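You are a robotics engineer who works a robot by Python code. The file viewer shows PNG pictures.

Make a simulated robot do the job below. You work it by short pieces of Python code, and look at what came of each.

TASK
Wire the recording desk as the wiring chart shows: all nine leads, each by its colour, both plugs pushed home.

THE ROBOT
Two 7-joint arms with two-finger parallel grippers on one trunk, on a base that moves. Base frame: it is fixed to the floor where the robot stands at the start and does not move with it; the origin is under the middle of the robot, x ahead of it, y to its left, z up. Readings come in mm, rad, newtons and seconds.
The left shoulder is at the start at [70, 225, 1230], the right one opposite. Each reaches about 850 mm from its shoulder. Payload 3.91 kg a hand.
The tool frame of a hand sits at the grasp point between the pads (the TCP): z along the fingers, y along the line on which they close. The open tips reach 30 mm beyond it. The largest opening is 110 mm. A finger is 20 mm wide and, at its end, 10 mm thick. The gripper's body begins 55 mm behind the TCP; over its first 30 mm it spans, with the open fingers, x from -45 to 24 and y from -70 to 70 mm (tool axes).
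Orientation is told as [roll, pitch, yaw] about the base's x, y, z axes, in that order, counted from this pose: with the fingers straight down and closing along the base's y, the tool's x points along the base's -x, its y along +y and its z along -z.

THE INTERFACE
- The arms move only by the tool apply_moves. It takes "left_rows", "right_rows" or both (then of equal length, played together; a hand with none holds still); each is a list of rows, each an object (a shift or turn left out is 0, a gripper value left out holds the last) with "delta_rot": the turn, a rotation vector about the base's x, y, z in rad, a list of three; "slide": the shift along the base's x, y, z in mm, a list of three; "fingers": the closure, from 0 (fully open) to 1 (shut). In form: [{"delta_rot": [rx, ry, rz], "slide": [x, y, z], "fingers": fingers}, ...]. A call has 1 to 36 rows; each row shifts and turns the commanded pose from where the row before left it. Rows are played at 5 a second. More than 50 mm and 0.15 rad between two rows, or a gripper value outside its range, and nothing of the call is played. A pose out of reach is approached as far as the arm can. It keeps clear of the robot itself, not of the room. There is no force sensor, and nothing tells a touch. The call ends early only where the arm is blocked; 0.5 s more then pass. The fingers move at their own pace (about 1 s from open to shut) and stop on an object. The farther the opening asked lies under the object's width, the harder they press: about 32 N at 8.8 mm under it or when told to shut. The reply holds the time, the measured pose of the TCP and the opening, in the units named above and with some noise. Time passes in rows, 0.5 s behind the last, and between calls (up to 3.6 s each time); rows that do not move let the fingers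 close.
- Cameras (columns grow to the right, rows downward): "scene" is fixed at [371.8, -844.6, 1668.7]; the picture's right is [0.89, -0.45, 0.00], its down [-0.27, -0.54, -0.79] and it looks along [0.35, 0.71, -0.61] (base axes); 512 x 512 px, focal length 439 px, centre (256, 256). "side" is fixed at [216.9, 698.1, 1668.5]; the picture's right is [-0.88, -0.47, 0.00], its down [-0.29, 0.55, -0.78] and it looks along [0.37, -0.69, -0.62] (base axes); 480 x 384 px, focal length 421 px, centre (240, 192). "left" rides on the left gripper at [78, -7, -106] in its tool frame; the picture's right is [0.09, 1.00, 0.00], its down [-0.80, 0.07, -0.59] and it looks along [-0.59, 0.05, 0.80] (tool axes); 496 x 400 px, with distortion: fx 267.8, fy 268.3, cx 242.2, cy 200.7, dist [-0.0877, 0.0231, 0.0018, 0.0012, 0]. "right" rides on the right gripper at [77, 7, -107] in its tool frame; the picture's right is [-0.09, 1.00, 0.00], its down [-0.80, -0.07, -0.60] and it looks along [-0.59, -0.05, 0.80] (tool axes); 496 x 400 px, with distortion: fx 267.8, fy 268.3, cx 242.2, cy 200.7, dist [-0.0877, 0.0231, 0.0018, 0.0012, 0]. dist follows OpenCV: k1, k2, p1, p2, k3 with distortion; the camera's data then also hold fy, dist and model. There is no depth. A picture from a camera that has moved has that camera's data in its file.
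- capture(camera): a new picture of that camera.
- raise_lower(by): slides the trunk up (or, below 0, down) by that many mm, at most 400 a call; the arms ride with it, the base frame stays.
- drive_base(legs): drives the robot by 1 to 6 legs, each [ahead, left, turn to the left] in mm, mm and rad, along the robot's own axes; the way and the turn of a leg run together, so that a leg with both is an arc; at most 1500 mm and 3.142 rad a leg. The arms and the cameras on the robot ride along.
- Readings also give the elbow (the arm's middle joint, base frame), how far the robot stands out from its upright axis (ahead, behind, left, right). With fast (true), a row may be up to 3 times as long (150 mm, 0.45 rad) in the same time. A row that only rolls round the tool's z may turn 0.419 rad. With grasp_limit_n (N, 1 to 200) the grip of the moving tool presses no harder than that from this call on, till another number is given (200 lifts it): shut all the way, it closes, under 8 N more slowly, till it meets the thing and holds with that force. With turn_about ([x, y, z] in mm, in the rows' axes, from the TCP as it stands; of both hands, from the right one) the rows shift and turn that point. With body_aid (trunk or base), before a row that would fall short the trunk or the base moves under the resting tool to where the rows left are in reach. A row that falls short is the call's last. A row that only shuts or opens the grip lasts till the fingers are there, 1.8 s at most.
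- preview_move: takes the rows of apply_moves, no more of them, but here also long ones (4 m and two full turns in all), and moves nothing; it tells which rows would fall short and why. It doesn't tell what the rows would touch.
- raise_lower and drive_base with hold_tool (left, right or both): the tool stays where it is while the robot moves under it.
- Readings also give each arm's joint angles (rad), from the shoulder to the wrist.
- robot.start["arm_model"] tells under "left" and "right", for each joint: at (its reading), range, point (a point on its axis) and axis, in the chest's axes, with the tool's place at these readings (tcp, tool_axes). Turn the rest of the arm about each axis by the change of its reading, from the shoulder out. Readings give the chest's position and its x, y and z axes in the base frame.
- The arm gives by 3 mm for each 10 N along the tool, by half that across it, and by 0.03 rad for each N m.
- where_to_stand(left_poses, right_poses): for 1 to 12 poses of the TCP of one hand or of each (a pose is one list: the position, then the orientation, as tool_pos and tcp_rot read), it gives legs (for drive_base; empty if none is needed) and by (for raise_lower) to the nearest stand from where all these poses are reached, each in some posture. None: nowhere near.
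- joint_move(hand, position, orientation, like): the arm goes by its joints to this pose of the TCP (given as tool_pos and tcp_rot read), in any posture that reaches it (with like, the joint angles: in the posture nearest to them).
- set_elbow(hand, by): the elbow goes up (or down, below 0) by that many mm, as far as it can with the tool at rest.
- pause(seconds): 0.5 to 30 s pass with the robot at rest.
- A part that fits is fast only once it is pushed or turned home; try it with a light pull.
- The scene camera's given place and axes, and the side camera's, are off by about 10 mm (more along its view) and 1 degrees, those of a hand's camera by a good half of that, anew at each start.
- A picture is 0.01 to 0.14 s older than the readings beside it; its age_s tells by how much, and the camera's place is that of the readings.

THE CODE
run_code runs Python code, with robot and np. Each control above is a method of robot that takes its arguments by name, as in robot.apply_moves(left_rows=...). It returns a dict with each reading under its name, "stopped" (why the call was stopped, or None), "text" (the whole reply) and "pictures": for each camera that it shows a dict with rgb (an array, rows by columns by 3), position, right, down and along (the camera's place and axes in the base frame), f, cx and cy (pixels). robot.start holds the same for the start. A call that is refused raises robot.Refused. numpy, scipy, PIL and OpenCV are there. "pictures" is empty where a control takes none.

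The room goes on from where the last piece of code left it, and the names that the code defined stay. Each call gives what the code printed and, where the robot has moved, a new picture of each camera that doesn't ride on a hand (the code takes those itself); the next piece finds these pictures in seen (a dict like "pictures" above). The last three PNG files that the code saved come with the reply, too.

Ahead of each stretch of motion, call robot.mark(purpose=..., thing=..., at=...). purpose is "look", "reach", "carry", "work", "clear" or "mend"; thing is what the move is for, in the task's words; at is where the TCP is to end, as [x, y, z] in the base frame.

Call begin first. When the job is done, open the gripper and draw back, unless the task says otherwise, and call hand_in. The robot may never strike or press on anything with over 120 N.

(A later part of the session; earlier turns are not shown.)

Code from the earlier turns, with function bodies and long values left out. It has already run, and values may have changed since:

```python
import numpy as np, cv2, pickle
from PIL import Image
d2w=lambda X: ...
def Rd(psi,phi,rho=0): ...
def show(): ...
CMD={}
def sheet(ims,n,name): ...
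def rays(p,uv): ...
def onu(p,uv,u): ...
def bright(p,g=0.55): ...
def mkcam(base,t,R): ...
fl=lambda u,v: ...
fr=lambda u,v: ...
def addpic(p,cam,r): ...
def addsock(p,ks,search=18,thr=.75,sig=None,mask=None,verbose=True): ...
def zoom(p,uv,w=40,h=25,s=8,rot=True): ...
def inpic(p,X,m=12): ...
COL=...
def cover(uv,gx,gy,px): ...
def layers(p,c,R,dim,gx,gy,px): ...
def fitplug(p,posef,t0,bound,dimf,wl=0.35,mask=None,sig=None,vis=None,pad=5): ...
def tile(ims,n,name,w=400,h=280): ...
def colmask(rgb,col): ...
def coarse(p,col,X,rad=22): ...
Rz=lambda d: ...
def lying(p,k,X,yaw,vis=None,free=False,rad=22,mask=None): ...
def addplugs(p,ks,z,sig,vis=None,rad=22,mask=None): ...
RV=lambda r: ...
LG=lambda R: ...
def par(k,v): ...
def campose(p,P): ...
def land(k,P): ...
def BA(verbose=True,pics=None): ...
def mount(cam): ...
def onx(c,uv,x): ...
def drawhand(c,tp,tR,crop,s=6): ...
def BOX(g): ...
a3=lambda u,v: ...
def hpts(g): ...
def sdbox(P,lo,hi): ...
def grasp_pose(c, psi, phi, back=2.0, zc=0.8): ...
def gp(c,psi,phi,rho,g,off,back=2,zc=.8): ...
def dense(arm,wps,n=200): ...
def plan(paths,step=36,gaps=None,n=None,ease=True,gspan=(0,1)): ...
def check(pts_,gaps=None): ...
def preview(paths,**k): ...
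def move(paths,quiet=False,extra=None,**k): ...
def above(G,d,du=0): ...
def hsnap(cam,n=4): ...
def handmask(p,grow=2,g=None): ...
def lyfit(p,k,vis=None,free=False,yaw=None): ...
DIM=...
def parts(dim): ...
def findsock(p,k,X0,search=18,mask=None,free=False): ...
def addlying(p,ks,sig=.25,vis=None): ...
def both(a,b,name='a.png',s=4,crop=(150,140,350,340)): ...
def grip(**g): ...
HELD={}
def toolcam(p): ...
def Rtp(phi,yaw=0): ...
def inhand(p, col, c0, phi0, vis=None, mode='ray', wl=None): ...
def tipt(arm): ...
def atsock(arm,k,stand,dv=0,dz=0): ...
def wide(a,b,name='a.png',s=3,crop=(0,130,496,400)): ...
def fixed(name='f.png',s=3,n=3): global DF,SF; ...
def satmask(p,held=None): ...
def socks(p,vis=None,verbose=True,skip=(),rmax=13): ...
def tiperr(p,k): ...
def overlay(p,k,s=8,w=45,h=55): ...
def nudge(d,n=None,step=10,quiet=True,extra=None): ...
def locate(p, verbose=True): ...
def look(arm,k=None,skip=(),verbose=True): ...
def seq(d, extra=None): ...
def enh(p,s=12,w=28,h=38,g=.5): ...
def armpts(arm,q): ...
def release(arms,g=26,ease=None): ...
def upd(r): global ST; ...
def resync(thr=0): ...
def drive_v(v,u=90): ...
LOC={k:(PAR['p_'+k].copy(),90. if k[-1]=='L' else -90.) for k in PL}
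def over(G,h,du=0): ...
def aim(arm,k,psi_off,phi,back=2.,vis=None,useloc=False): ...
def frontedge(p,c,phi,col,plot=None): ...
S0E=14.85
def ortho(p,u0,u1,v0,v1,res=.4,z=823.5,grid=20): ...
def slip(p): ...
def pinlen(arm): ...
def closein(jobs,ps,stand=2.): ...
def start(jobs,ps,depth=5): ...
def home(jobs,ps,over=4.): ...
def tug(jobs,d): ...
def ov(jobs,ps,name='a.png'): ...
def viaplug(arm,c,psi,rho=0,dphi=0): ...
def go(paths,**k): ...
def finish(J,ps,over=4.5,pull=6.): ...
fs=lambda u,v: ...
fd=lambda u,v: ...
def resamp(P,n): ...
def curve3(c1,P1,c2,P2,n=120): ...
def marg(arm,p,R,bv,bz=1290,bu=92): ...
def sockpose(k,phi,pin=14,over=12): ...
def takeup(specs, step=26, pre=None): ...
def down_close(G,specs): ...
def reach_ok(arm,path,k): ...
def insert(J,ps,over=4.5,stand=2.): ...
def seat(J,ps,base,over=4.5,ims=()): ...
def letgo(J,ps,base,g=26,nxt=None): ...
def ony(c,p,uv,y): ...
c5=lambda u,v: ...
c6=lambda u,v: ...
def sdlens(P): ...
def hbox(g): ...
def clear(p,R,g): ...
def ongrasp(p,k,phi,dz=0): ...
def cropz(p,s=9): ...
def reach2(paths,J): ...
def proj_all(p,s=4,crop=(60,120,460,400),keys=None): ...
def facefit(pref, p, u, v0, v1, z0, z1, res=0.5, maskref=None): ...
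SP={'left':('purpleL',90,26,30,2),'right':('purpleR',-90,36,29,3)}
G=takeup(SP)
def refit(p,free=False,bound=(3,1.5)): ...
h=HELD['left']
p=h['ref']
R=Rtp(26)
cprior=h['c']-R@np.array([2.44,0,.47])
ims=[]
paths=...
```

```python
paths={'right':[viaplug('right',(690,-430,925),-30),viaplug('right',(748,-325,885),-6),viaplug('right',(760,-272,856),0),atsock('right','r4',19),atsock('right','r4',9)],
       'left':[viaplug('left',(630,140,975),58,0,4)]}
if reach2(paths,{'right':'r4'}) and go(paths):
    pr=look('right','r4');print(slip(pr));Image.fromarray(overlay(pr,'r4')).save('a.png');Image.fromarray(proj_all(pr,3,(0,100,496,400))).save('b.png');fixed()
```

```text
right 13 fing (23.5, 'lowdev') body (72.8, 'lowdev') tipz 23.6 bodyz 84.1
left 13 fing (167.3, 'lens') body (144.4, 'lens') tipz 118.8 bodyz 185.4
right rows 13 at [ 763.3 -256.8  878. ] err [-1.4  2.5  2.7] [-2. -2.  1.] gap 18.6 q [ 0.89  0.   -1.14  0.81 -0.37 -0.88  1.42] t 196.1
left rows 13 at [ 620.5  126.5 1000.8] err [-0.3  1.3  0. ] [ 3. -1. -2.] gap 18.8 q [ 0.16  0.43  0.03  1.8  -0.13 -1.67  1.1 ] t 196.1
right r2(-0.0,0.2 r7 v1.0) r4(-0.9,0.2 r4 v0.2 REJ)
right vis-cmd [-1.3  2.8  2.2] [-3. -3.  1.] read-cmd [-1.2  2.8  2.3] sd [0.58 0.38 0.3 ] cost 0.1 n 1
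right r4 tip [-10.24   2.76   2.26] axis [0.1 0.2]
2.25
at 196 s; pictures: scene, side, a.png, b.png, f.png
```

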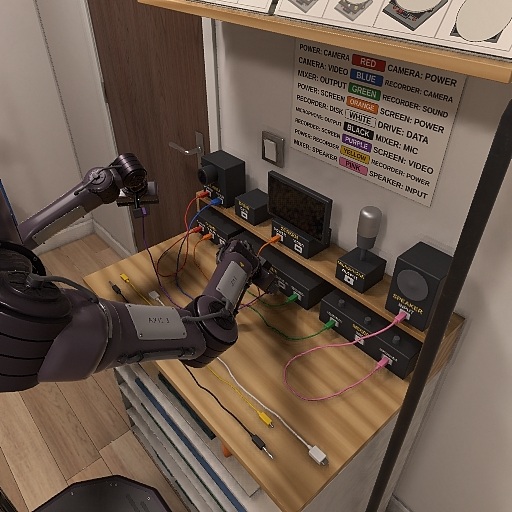

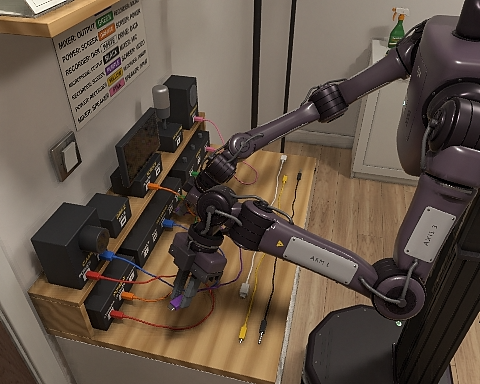

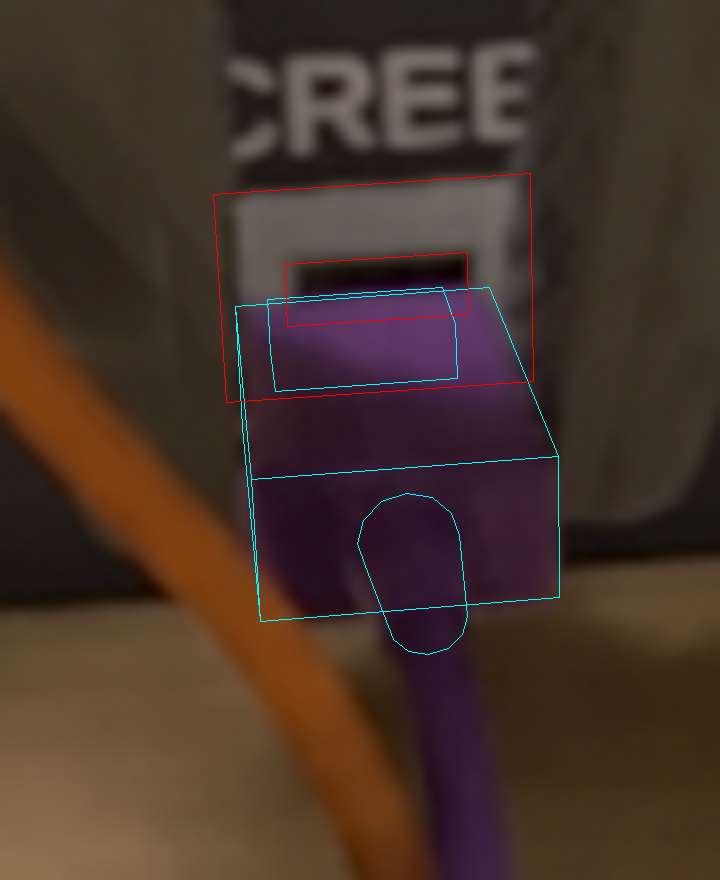

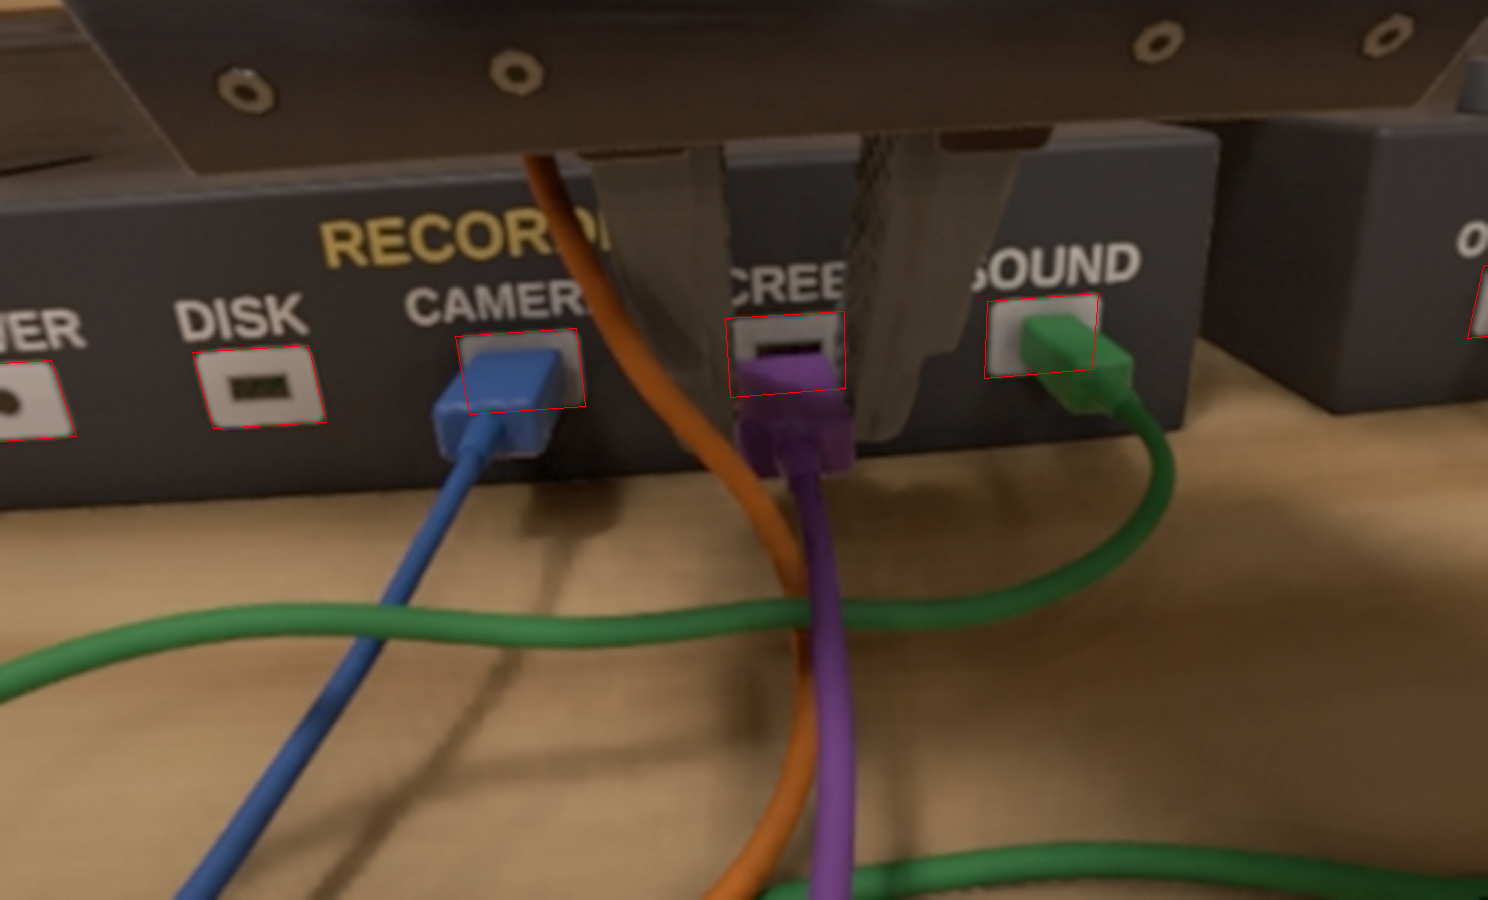

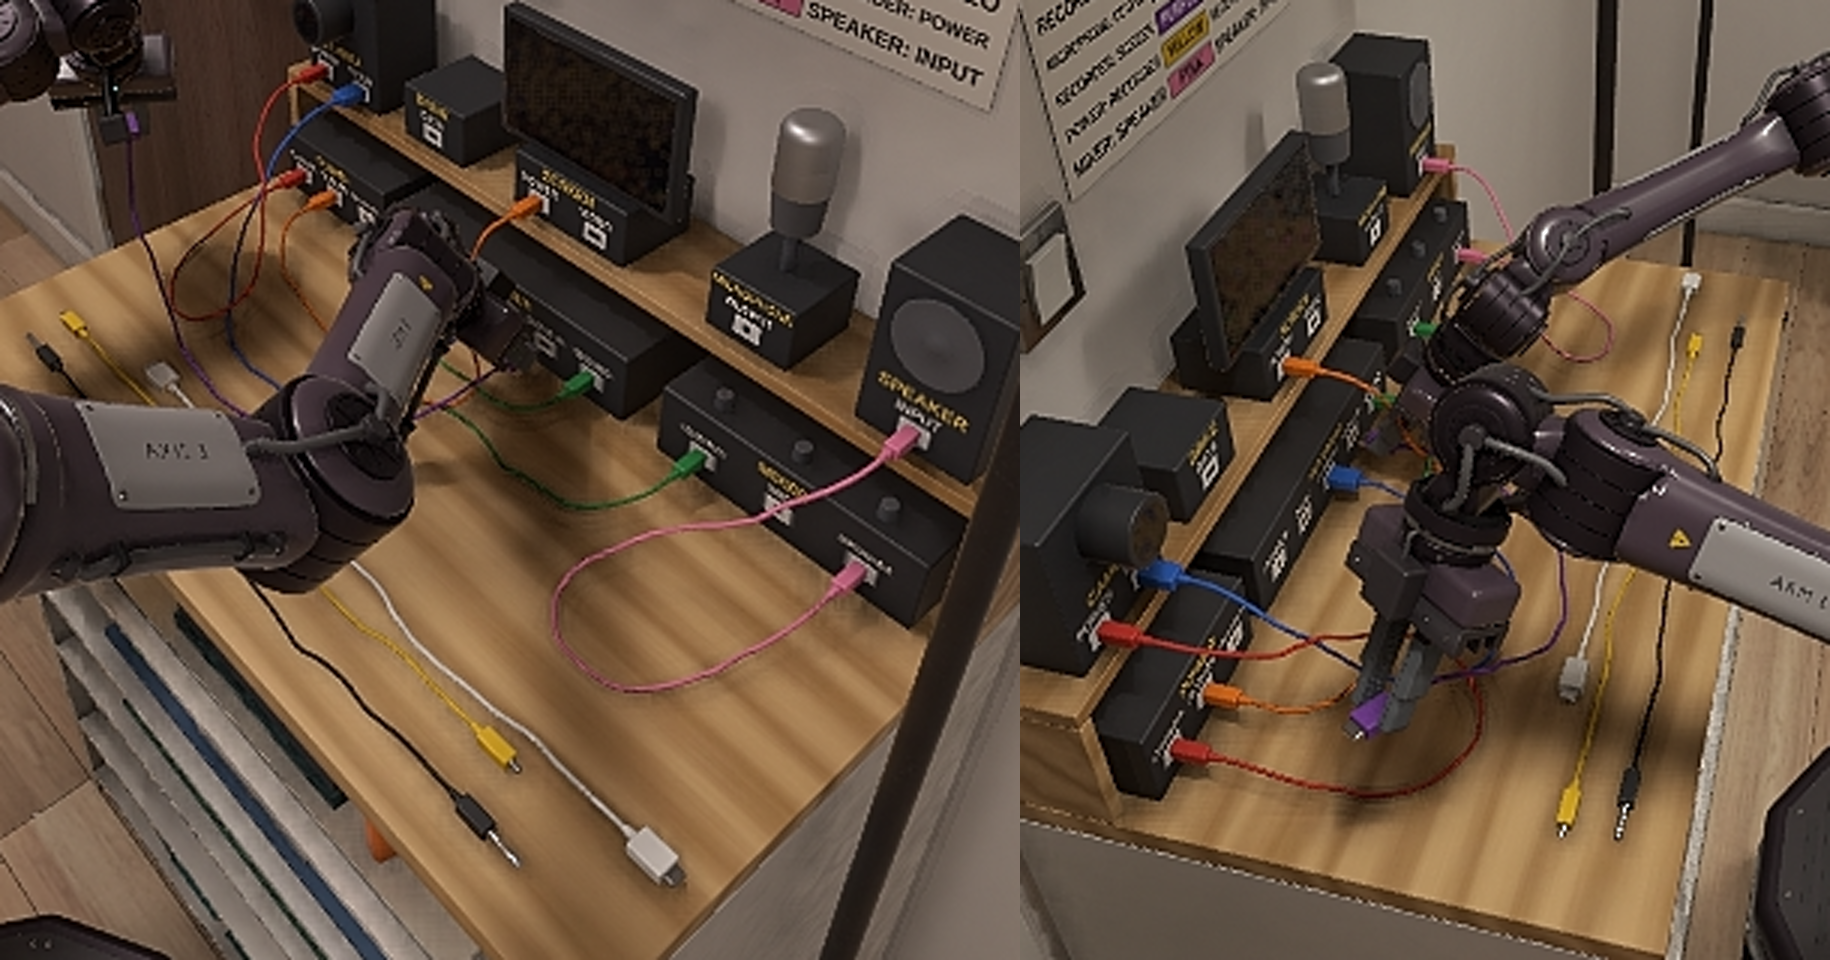

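```python
J={'right':'r4'};ps,base,ok=insert(J,{'right':pr});print(ok)
Image.fromarray(proj_all(ps['right'],3,(0,100,496,400))).save('b.png')
```

```text
right r4 tip [-1.1   0.37 -0.78] axis [0.1 0.1]
right base lag [-0.4  3.1  1.4] slip 2.36
right r4 tip [ 2.08 -0.84  0.54] axis [0.1 0.1]
right slip 0.8 lag [-3.3  2.3  1.9] [-3. -2.  0.]
NOT ENTERED?
False
at 198 s; pictures: scene, side, a.png, b.png
```

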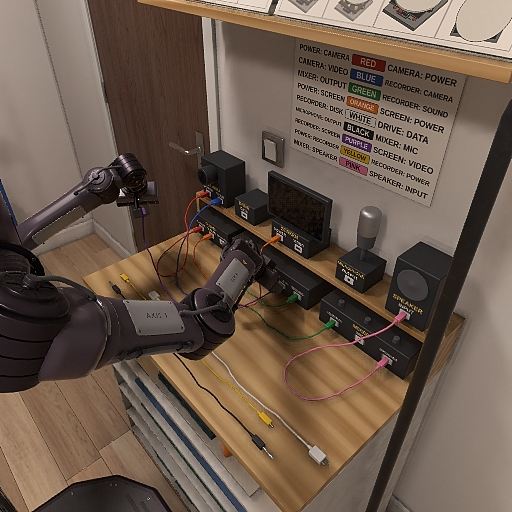

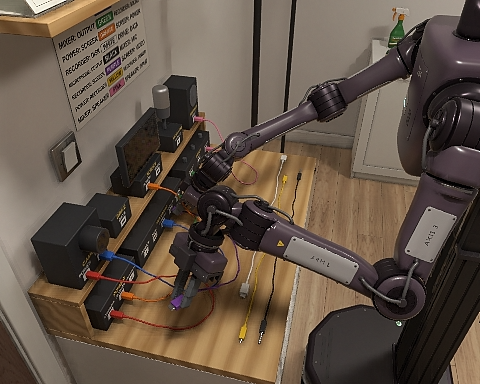

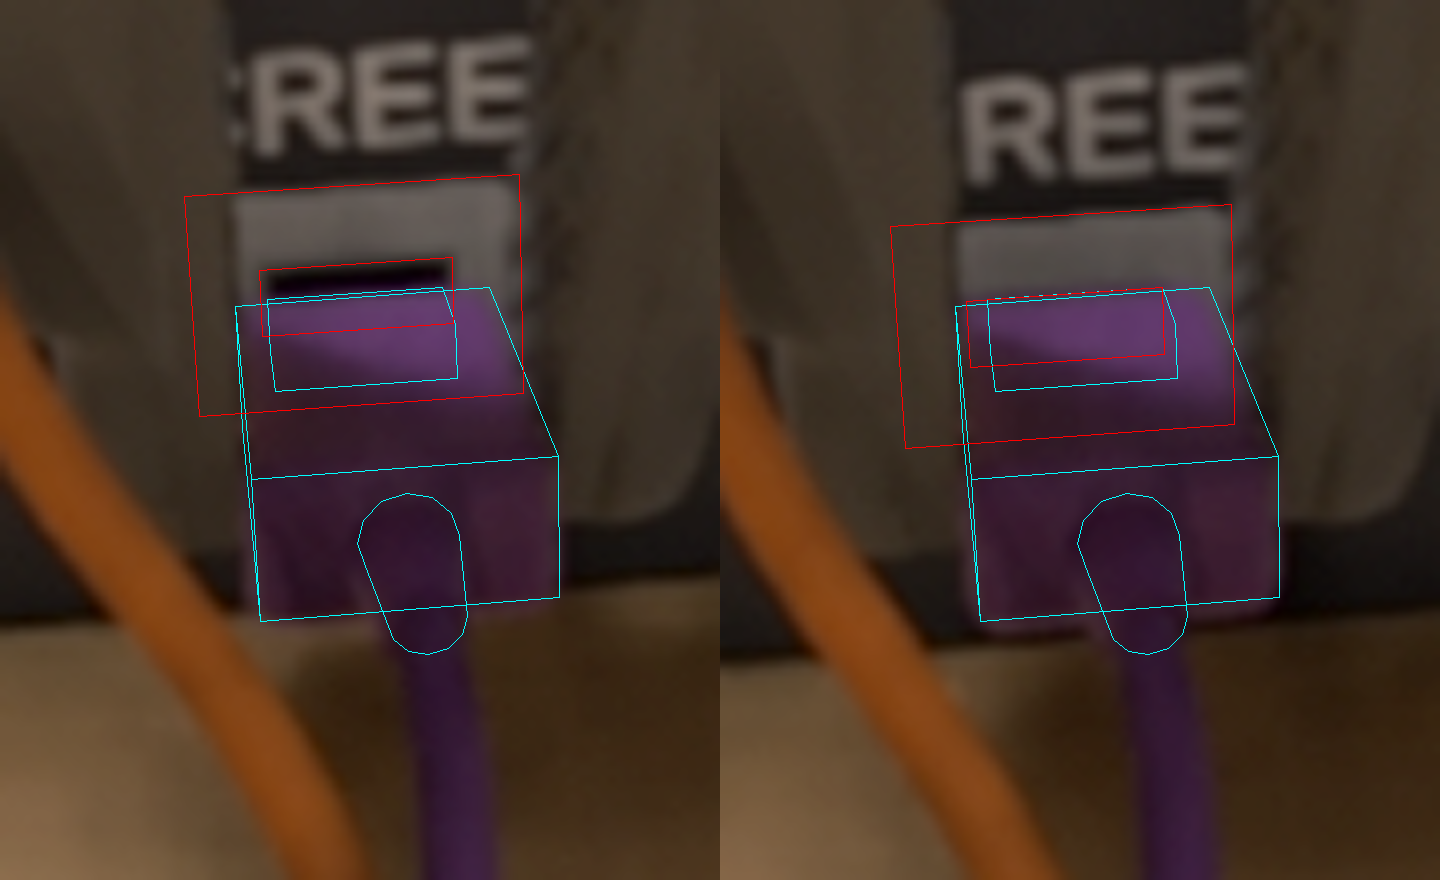

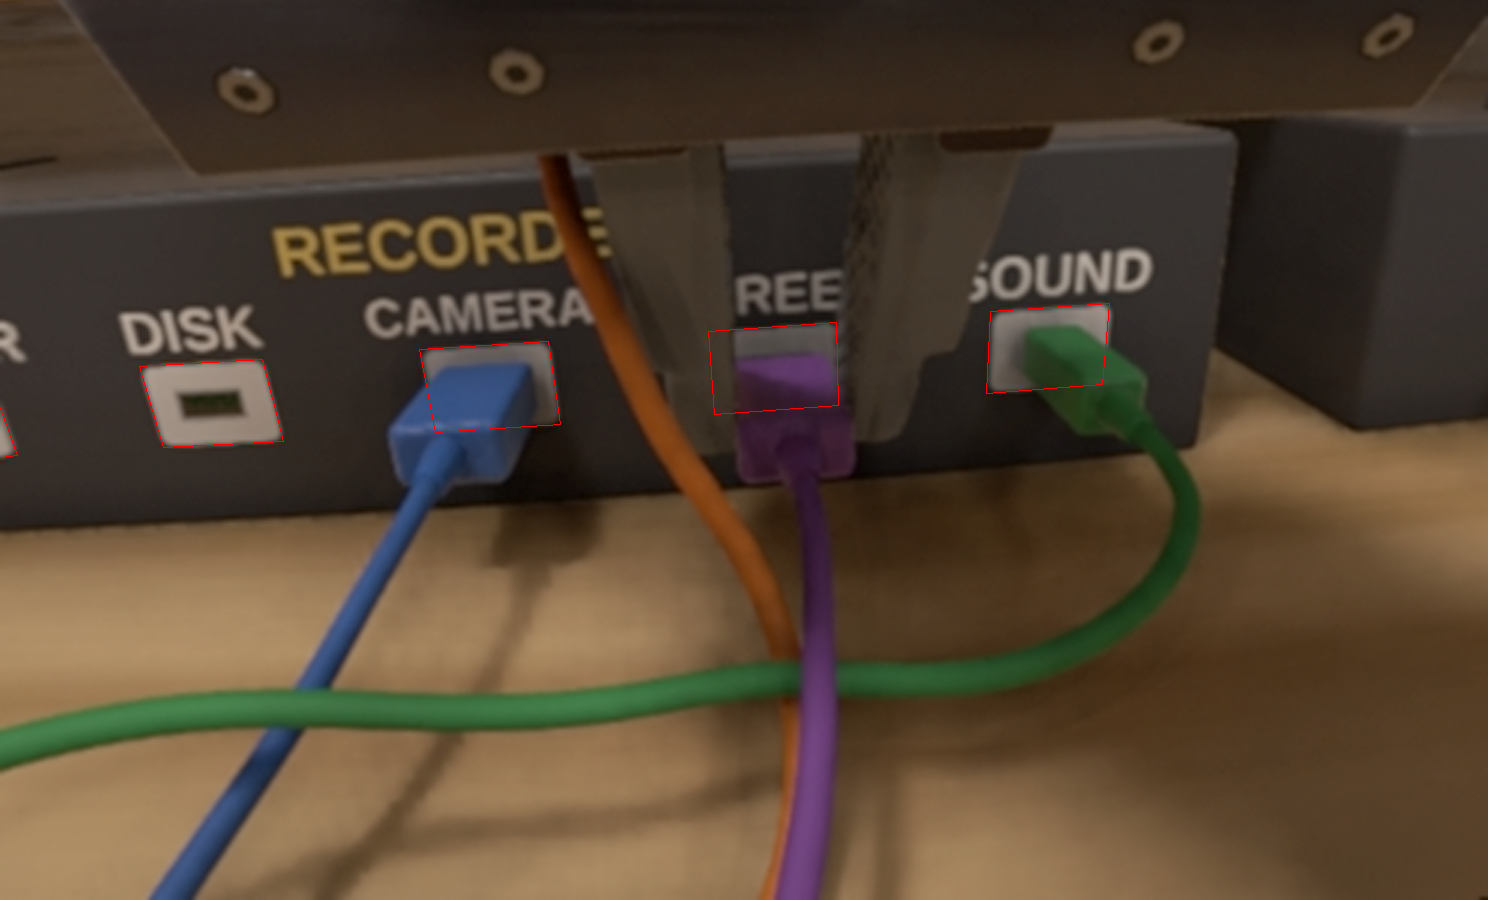

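```python
d,rms,n=facefit(pr,ps['right'],814.5,-340,-110,830,890);print(d,rms,n,'tip',ps['right']['err']+d)
d0=ps['right']['err'][0]
seq({'right':[[3,0,0]]});p=look('right','r4',['r4'],False);ps={'right':p};print('lag',(p['vp']-p['cmd'][0]).round(1))
if p['err'][0]-d0>1.7:
    ps,base,ok=seat(J,ps,base);print(ok)
else: Image.fromarray(overlay(p,'r4')).save('a.png')
```

```text
[-0.301 -0.27   0.161] 4.217403 30087 tip [ 1.781 -1.114  0.697]
right r4 tip [ 4.4  -0.29  0.39] axis [ 0.1 -0.1]
lag [-3.9  2.9  1.9]
right r4 tip [9.78 0.13 0.06] axis [ 0.2 -0.6]
right HOME slip 0.78 lag [-7.7  3.3  1.9] [-5. 10.  2.]
pressed by {'right': np.float64(7.3)}
right r4 tip [ 9.53 -0.05  0.29] axis [0.2 0.1]
right TUG slip 0.52 lag [1.2 3.  1.7] [ 1. -2.  2.]
right depth change under pull -0.26
True
at 200 s; pictures: scene, side, a.png
```

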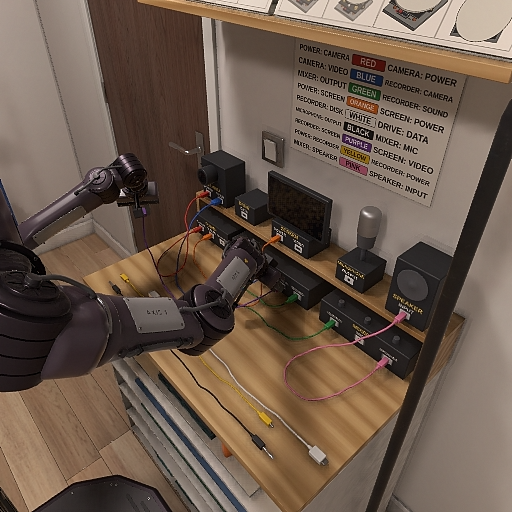

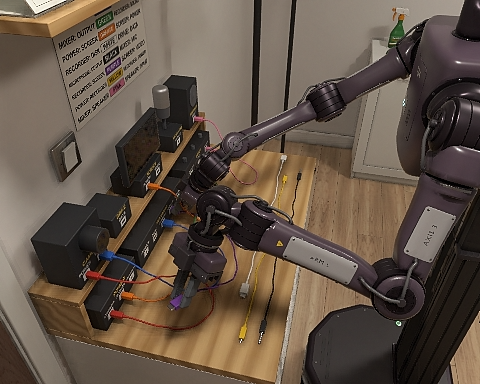

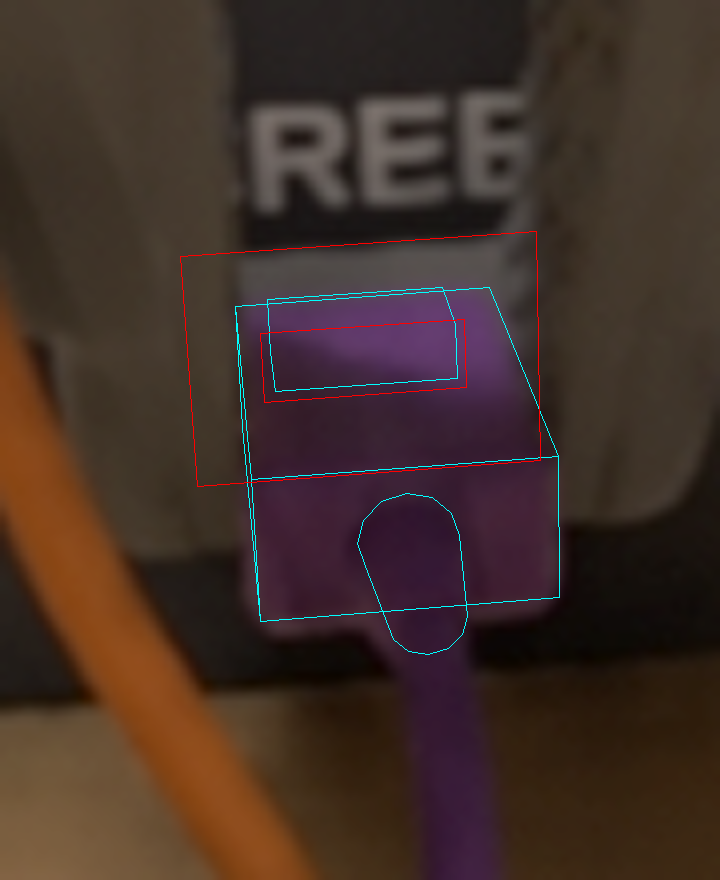

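```python
parkR=(np.array([535.,-510,950]),Rd(-62,32));print(marg('right',*parkR,-283,1320))
letgo(J,ps,base,30,parkR[0])
go({'right':[above(CMD['right'],32),(np.array([725.,-325,925]),Rd(-10,36))]})
robot.mark(purpose='carry',thing='purple lead',at=d2w(atsock('left','scr_vid',9)[0]).tolist())
paths={'right':[(np.array([630.,-450,955]),Rd(-40,34)),parkR],
       'left':[viaplug('left',(665,-40,1000),38,0,3),viaplug('left',(735,-215,1005),8),viaplug('left',(782,-275,980),0),atsock('left','scr_vid',20),atsock('left','scr_vid',9)]}
if reach2(paths,{'left':'scr_vid'}) and go(paths,gaps={'right':22}):
    pl=look('left','scr_vid');print(slip(pl));Image.fromarray(overlay(pl,'scr_vid')).save('a.png');Image.fromarray(proj_all(pl,3,(0,100,496,400))).save('b.png');fixed()
```

```text
0.15
right gap 30.0
right 4 fing (4.6, 'lowdev') body (54.4, 'shelf') tipz 22.4 bodyz 83.0
right rows 4 at [ 724. -323.  927.] err [-1.  2.  2.] [-5.  1.  2.] gap 30.0 q [ 0.76  0.24 -0.98  1.28 -0.54 -1.19  1.61] t 202.1
right 17 fing (61.0, 'lowdev') body (120.8, 'shelf') tipz 73.3 bodyz 133.8
left 17 fing (27.9, 'scrbase') body (47.9, 'screen') tipz 144.4 bodyz 214.6
right rows 17 at [ 535.  -505.7  952.3] err [-0.   4.3  2.3] [-1. -2. -0.] gap 21.7 q [ 0.09  0.44 -0.45  1.99 -0.44 -1.88  1.96] t 206.7
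left rows 17 at [ 799.4 -279.4  997.3] err [-0.6  0.3 -0. ] [-6.  1. -2.] gap 18.8 q [ 0.88 -0.13 -0.48  0.87 -0.33 -1.28  0.8 ] t 206.7
left scr_vid(-0.1,-0.1 r6 v0.4) r1(0.6,-0.8 r7 v1.0) r2(0.2,-0.7 r7 v1.0)
left vis-cmd [-0.2  1.2  0.3] [-6.  1. -3.] read-cmd [-0.5  1.   0.3] sd [0.32 0.2  0.27] cost 1.1 n 3
left scr_vid tip [-9.2   0.91  0.25] axis [-0.1 -0. ]
0.92
at 207 s; pictures: scene, side, a.png, b.png, f.png
```

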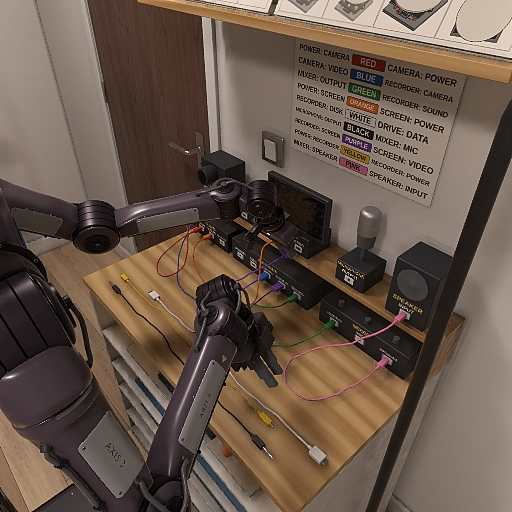

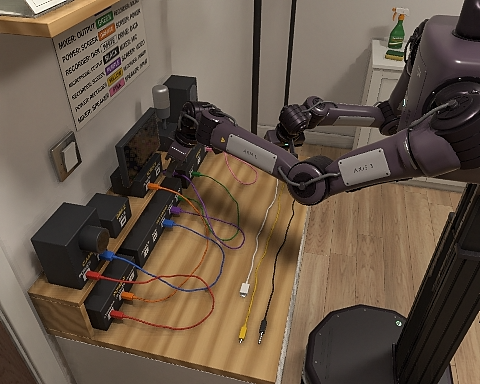

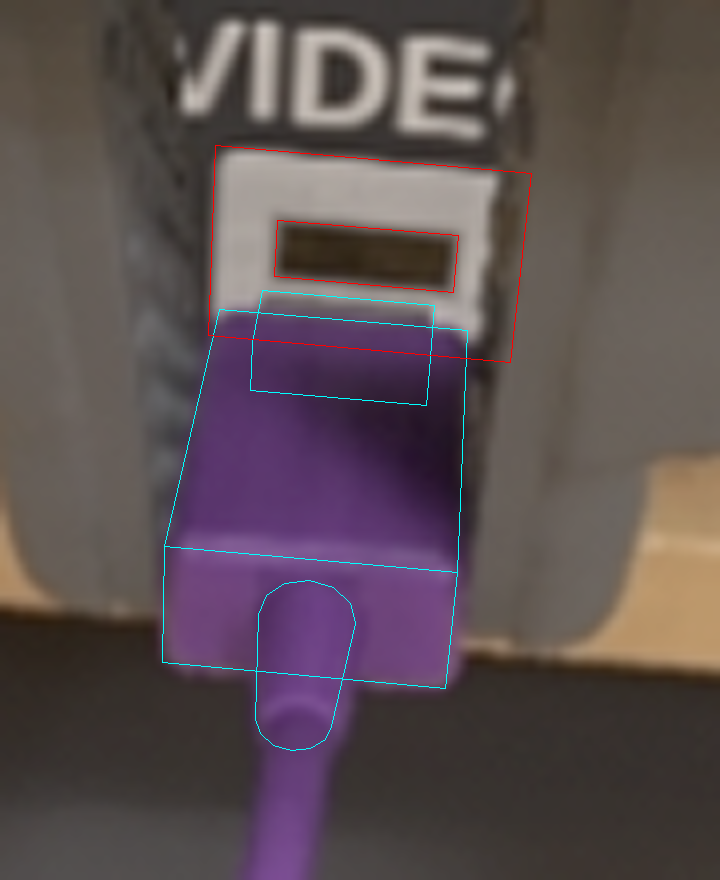

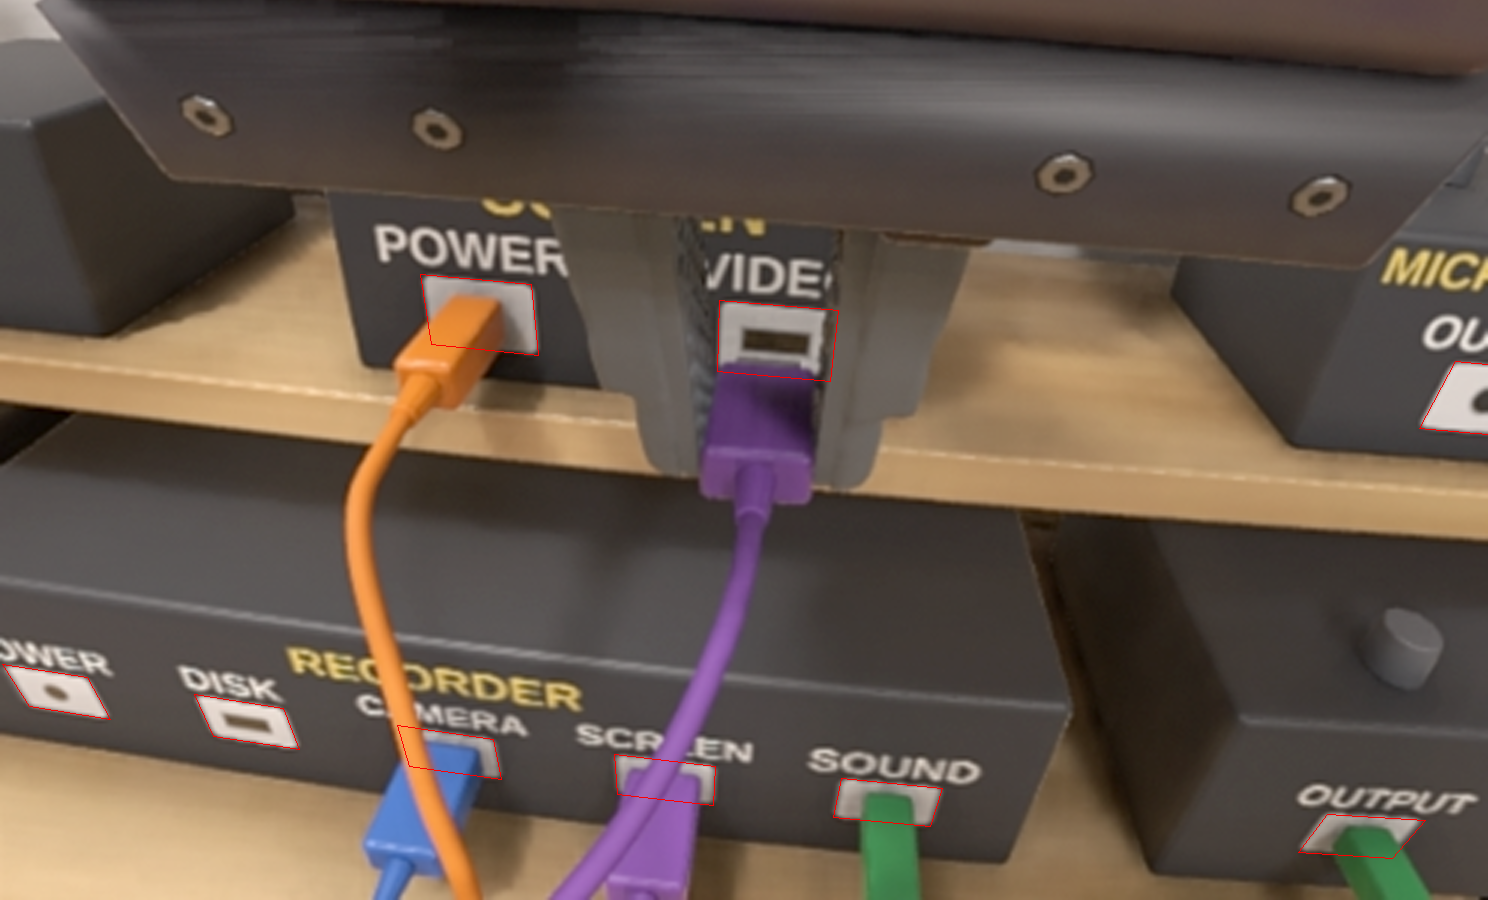

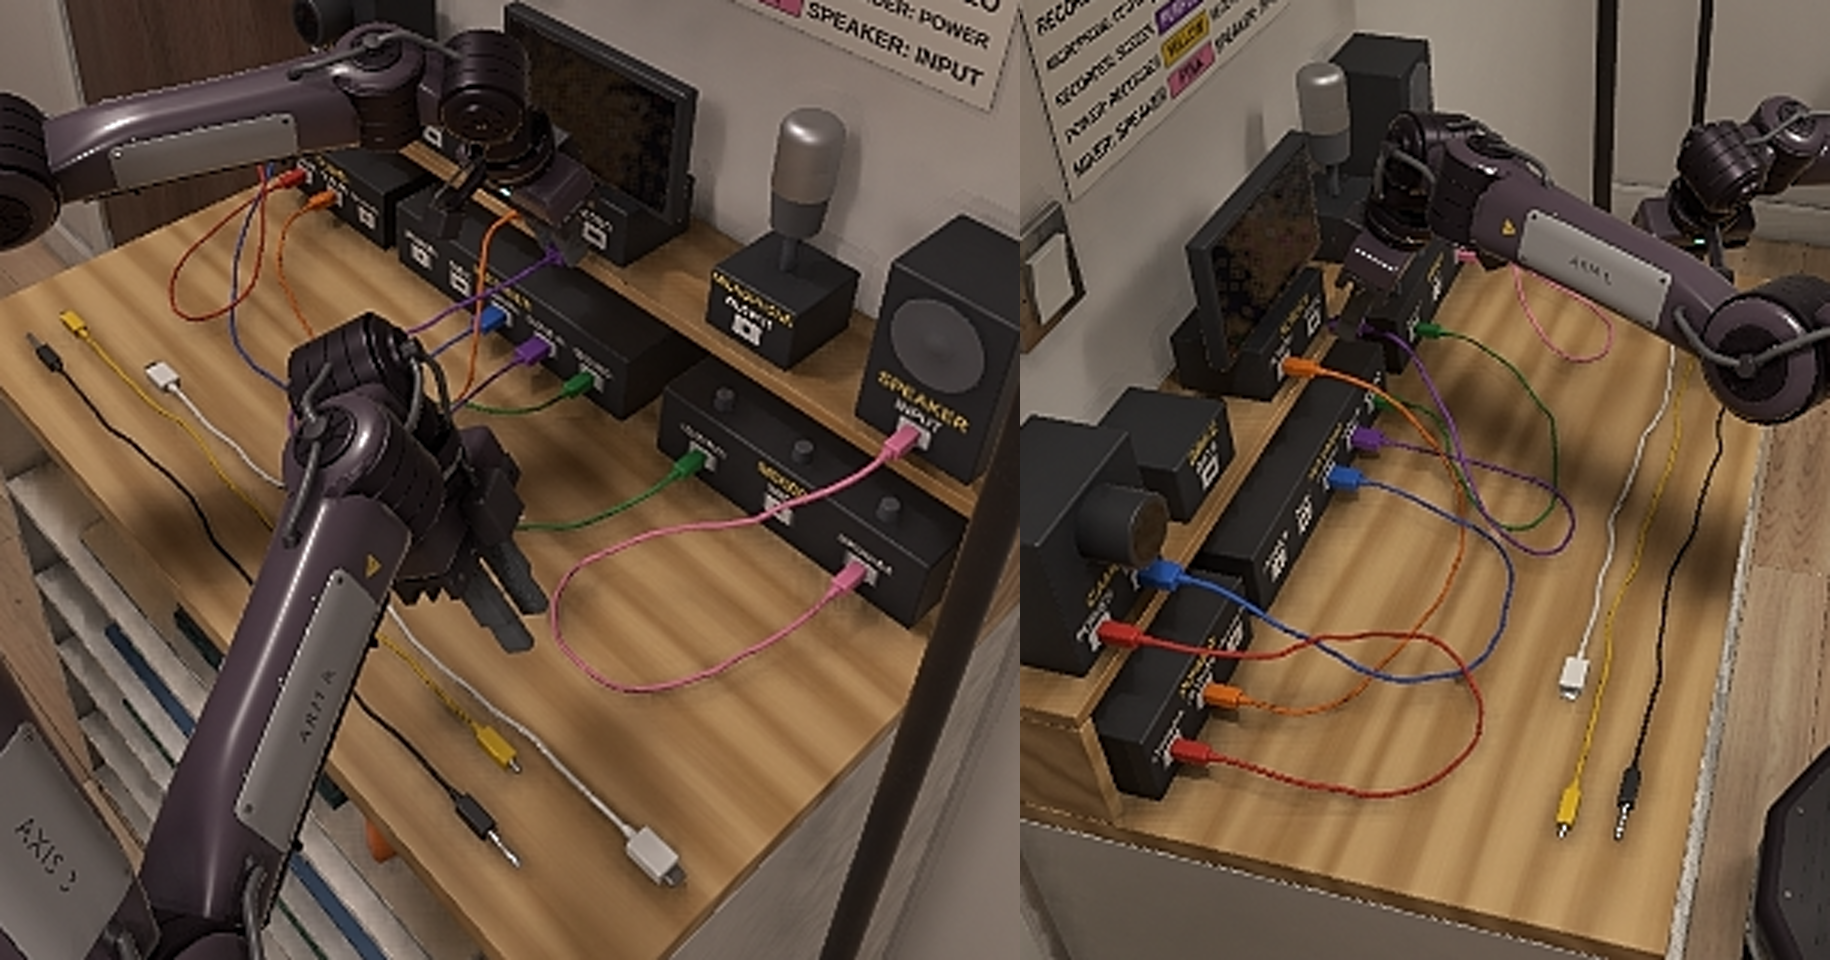

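```python
start.__defaults__=(6,)
J={'left':'scr_vid'};ps,base,ok=insert(J,{'left':pl});print(ok)
```

```text
left scr_vid tip [-1.38  0.33 -0.22] axis [-0.2 -0. ]
left base lag [0.4 1.6 0. ] slip 0.33
left scr_vid tip [ 4.26  0.36 -1.19] axis [-0.2 -0.2]
left slip 1.08 lag [-1.2  1.9 -1. ] [-5.  4. -4.]
left scr_vid tip [10.73  0.5  -1.48] axis [-0.2 -0.6]
left HOME slip 0.58 lag [-4.1  1.9 -1.1] [-2. 10. -4.]
pressed by {'left': np.float64(4.6)}
left scr_vid tip [10.7   0.43 -0.92] axis [-0.2 -0. ]
left TUG slip 0.61 lag [ 2.3  1.9 -0.9] [-3.  0. -4.]
left depth change under pull -0.03
True
at 210 s; pictures: scene, side, a.png
```

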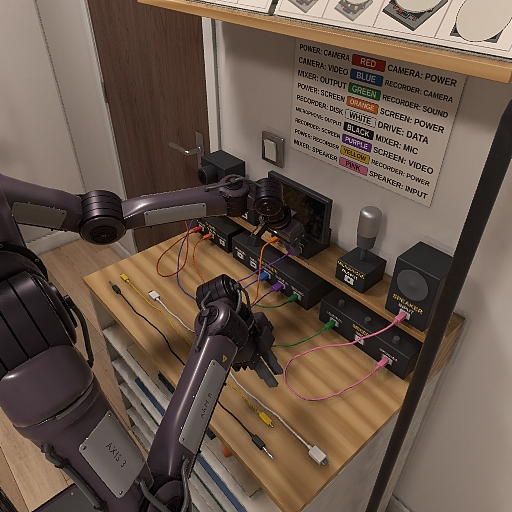

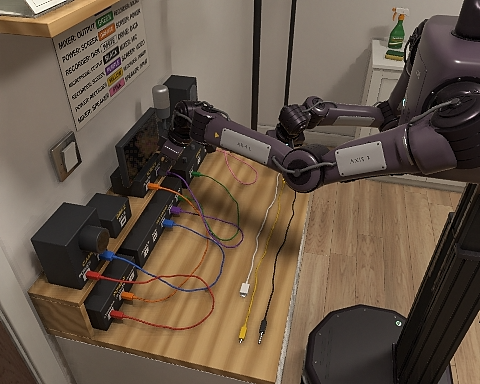

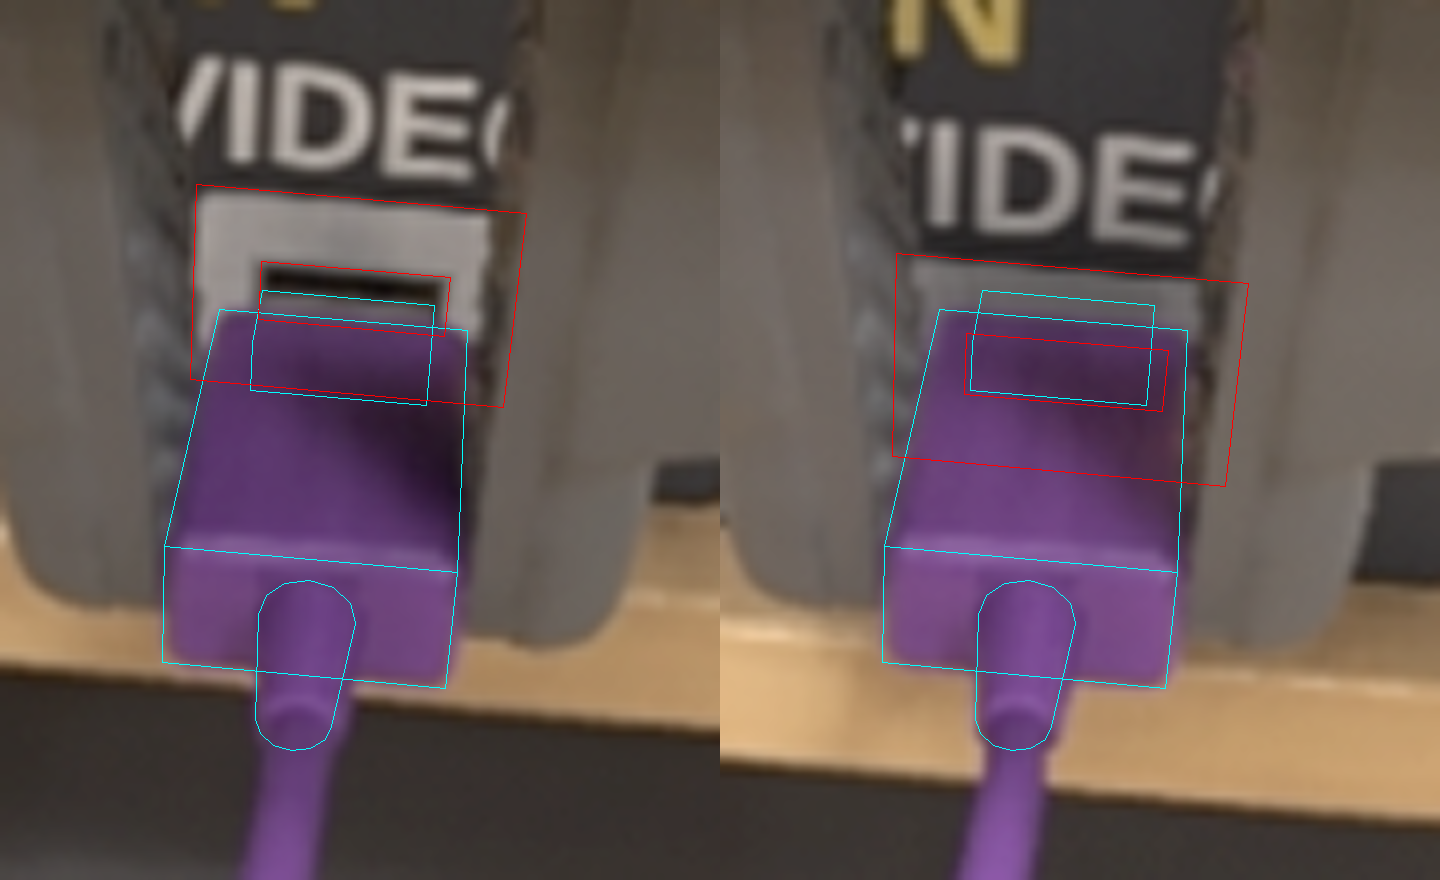

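```python
parkL=(np.array([535.,55,960]),Rd(64,34));print(marg('left',*parkL,-283,1320))
letgo(J,ps,base,30,parkL[0])
go({'left':[above(CMD['left'],40),(np.array([715.,-200,1040]),Rd(12,28)),(np.array([610.,-40,1000]),Rd(42,32)),parkL]},gaps={'left':22},gspan=(.3,1))
fixed()
pl=look('left');pr=look('right')
Image.fromarray(np.hstack([ortho(DF,440,830,-320,160,.55),ortho(SF,440,830,-320,160,.55)])).save('a.png')
```

```text
0.28
left gap 30.1
left 17 fing (8.6, 'scrbase') body (28.6, 'screen') tipz 107.9 bodyz 170.6
left rows 17 at [535.3  56.1 959. ] err [ 0.3  1.1 -1. ] [-2. -4. -4.] gap 22.0 q [-0.06  0.64 -0.27  2.04 -0.   -1.72  1.51] t 215.5
left 
left vis-cmd [ 0.8  1.1 -0.6] [-1. -4. -6.] read-cmd [ 0.8  1.1 -0.6] sd [0.7 0.7 0.7] cost 0.0 n 0
right m2(-0.4,-0.1 r4 v1.0)
right vis-cmd [0.4 4.8 1.2] [-3. -4. -1.] read-cmd [0.3 4.6 1.2] sd [0.63 0.43 0.45] cost 0.2 n 1
at 215 s; pictures: scene, side, f.png, a.png
```

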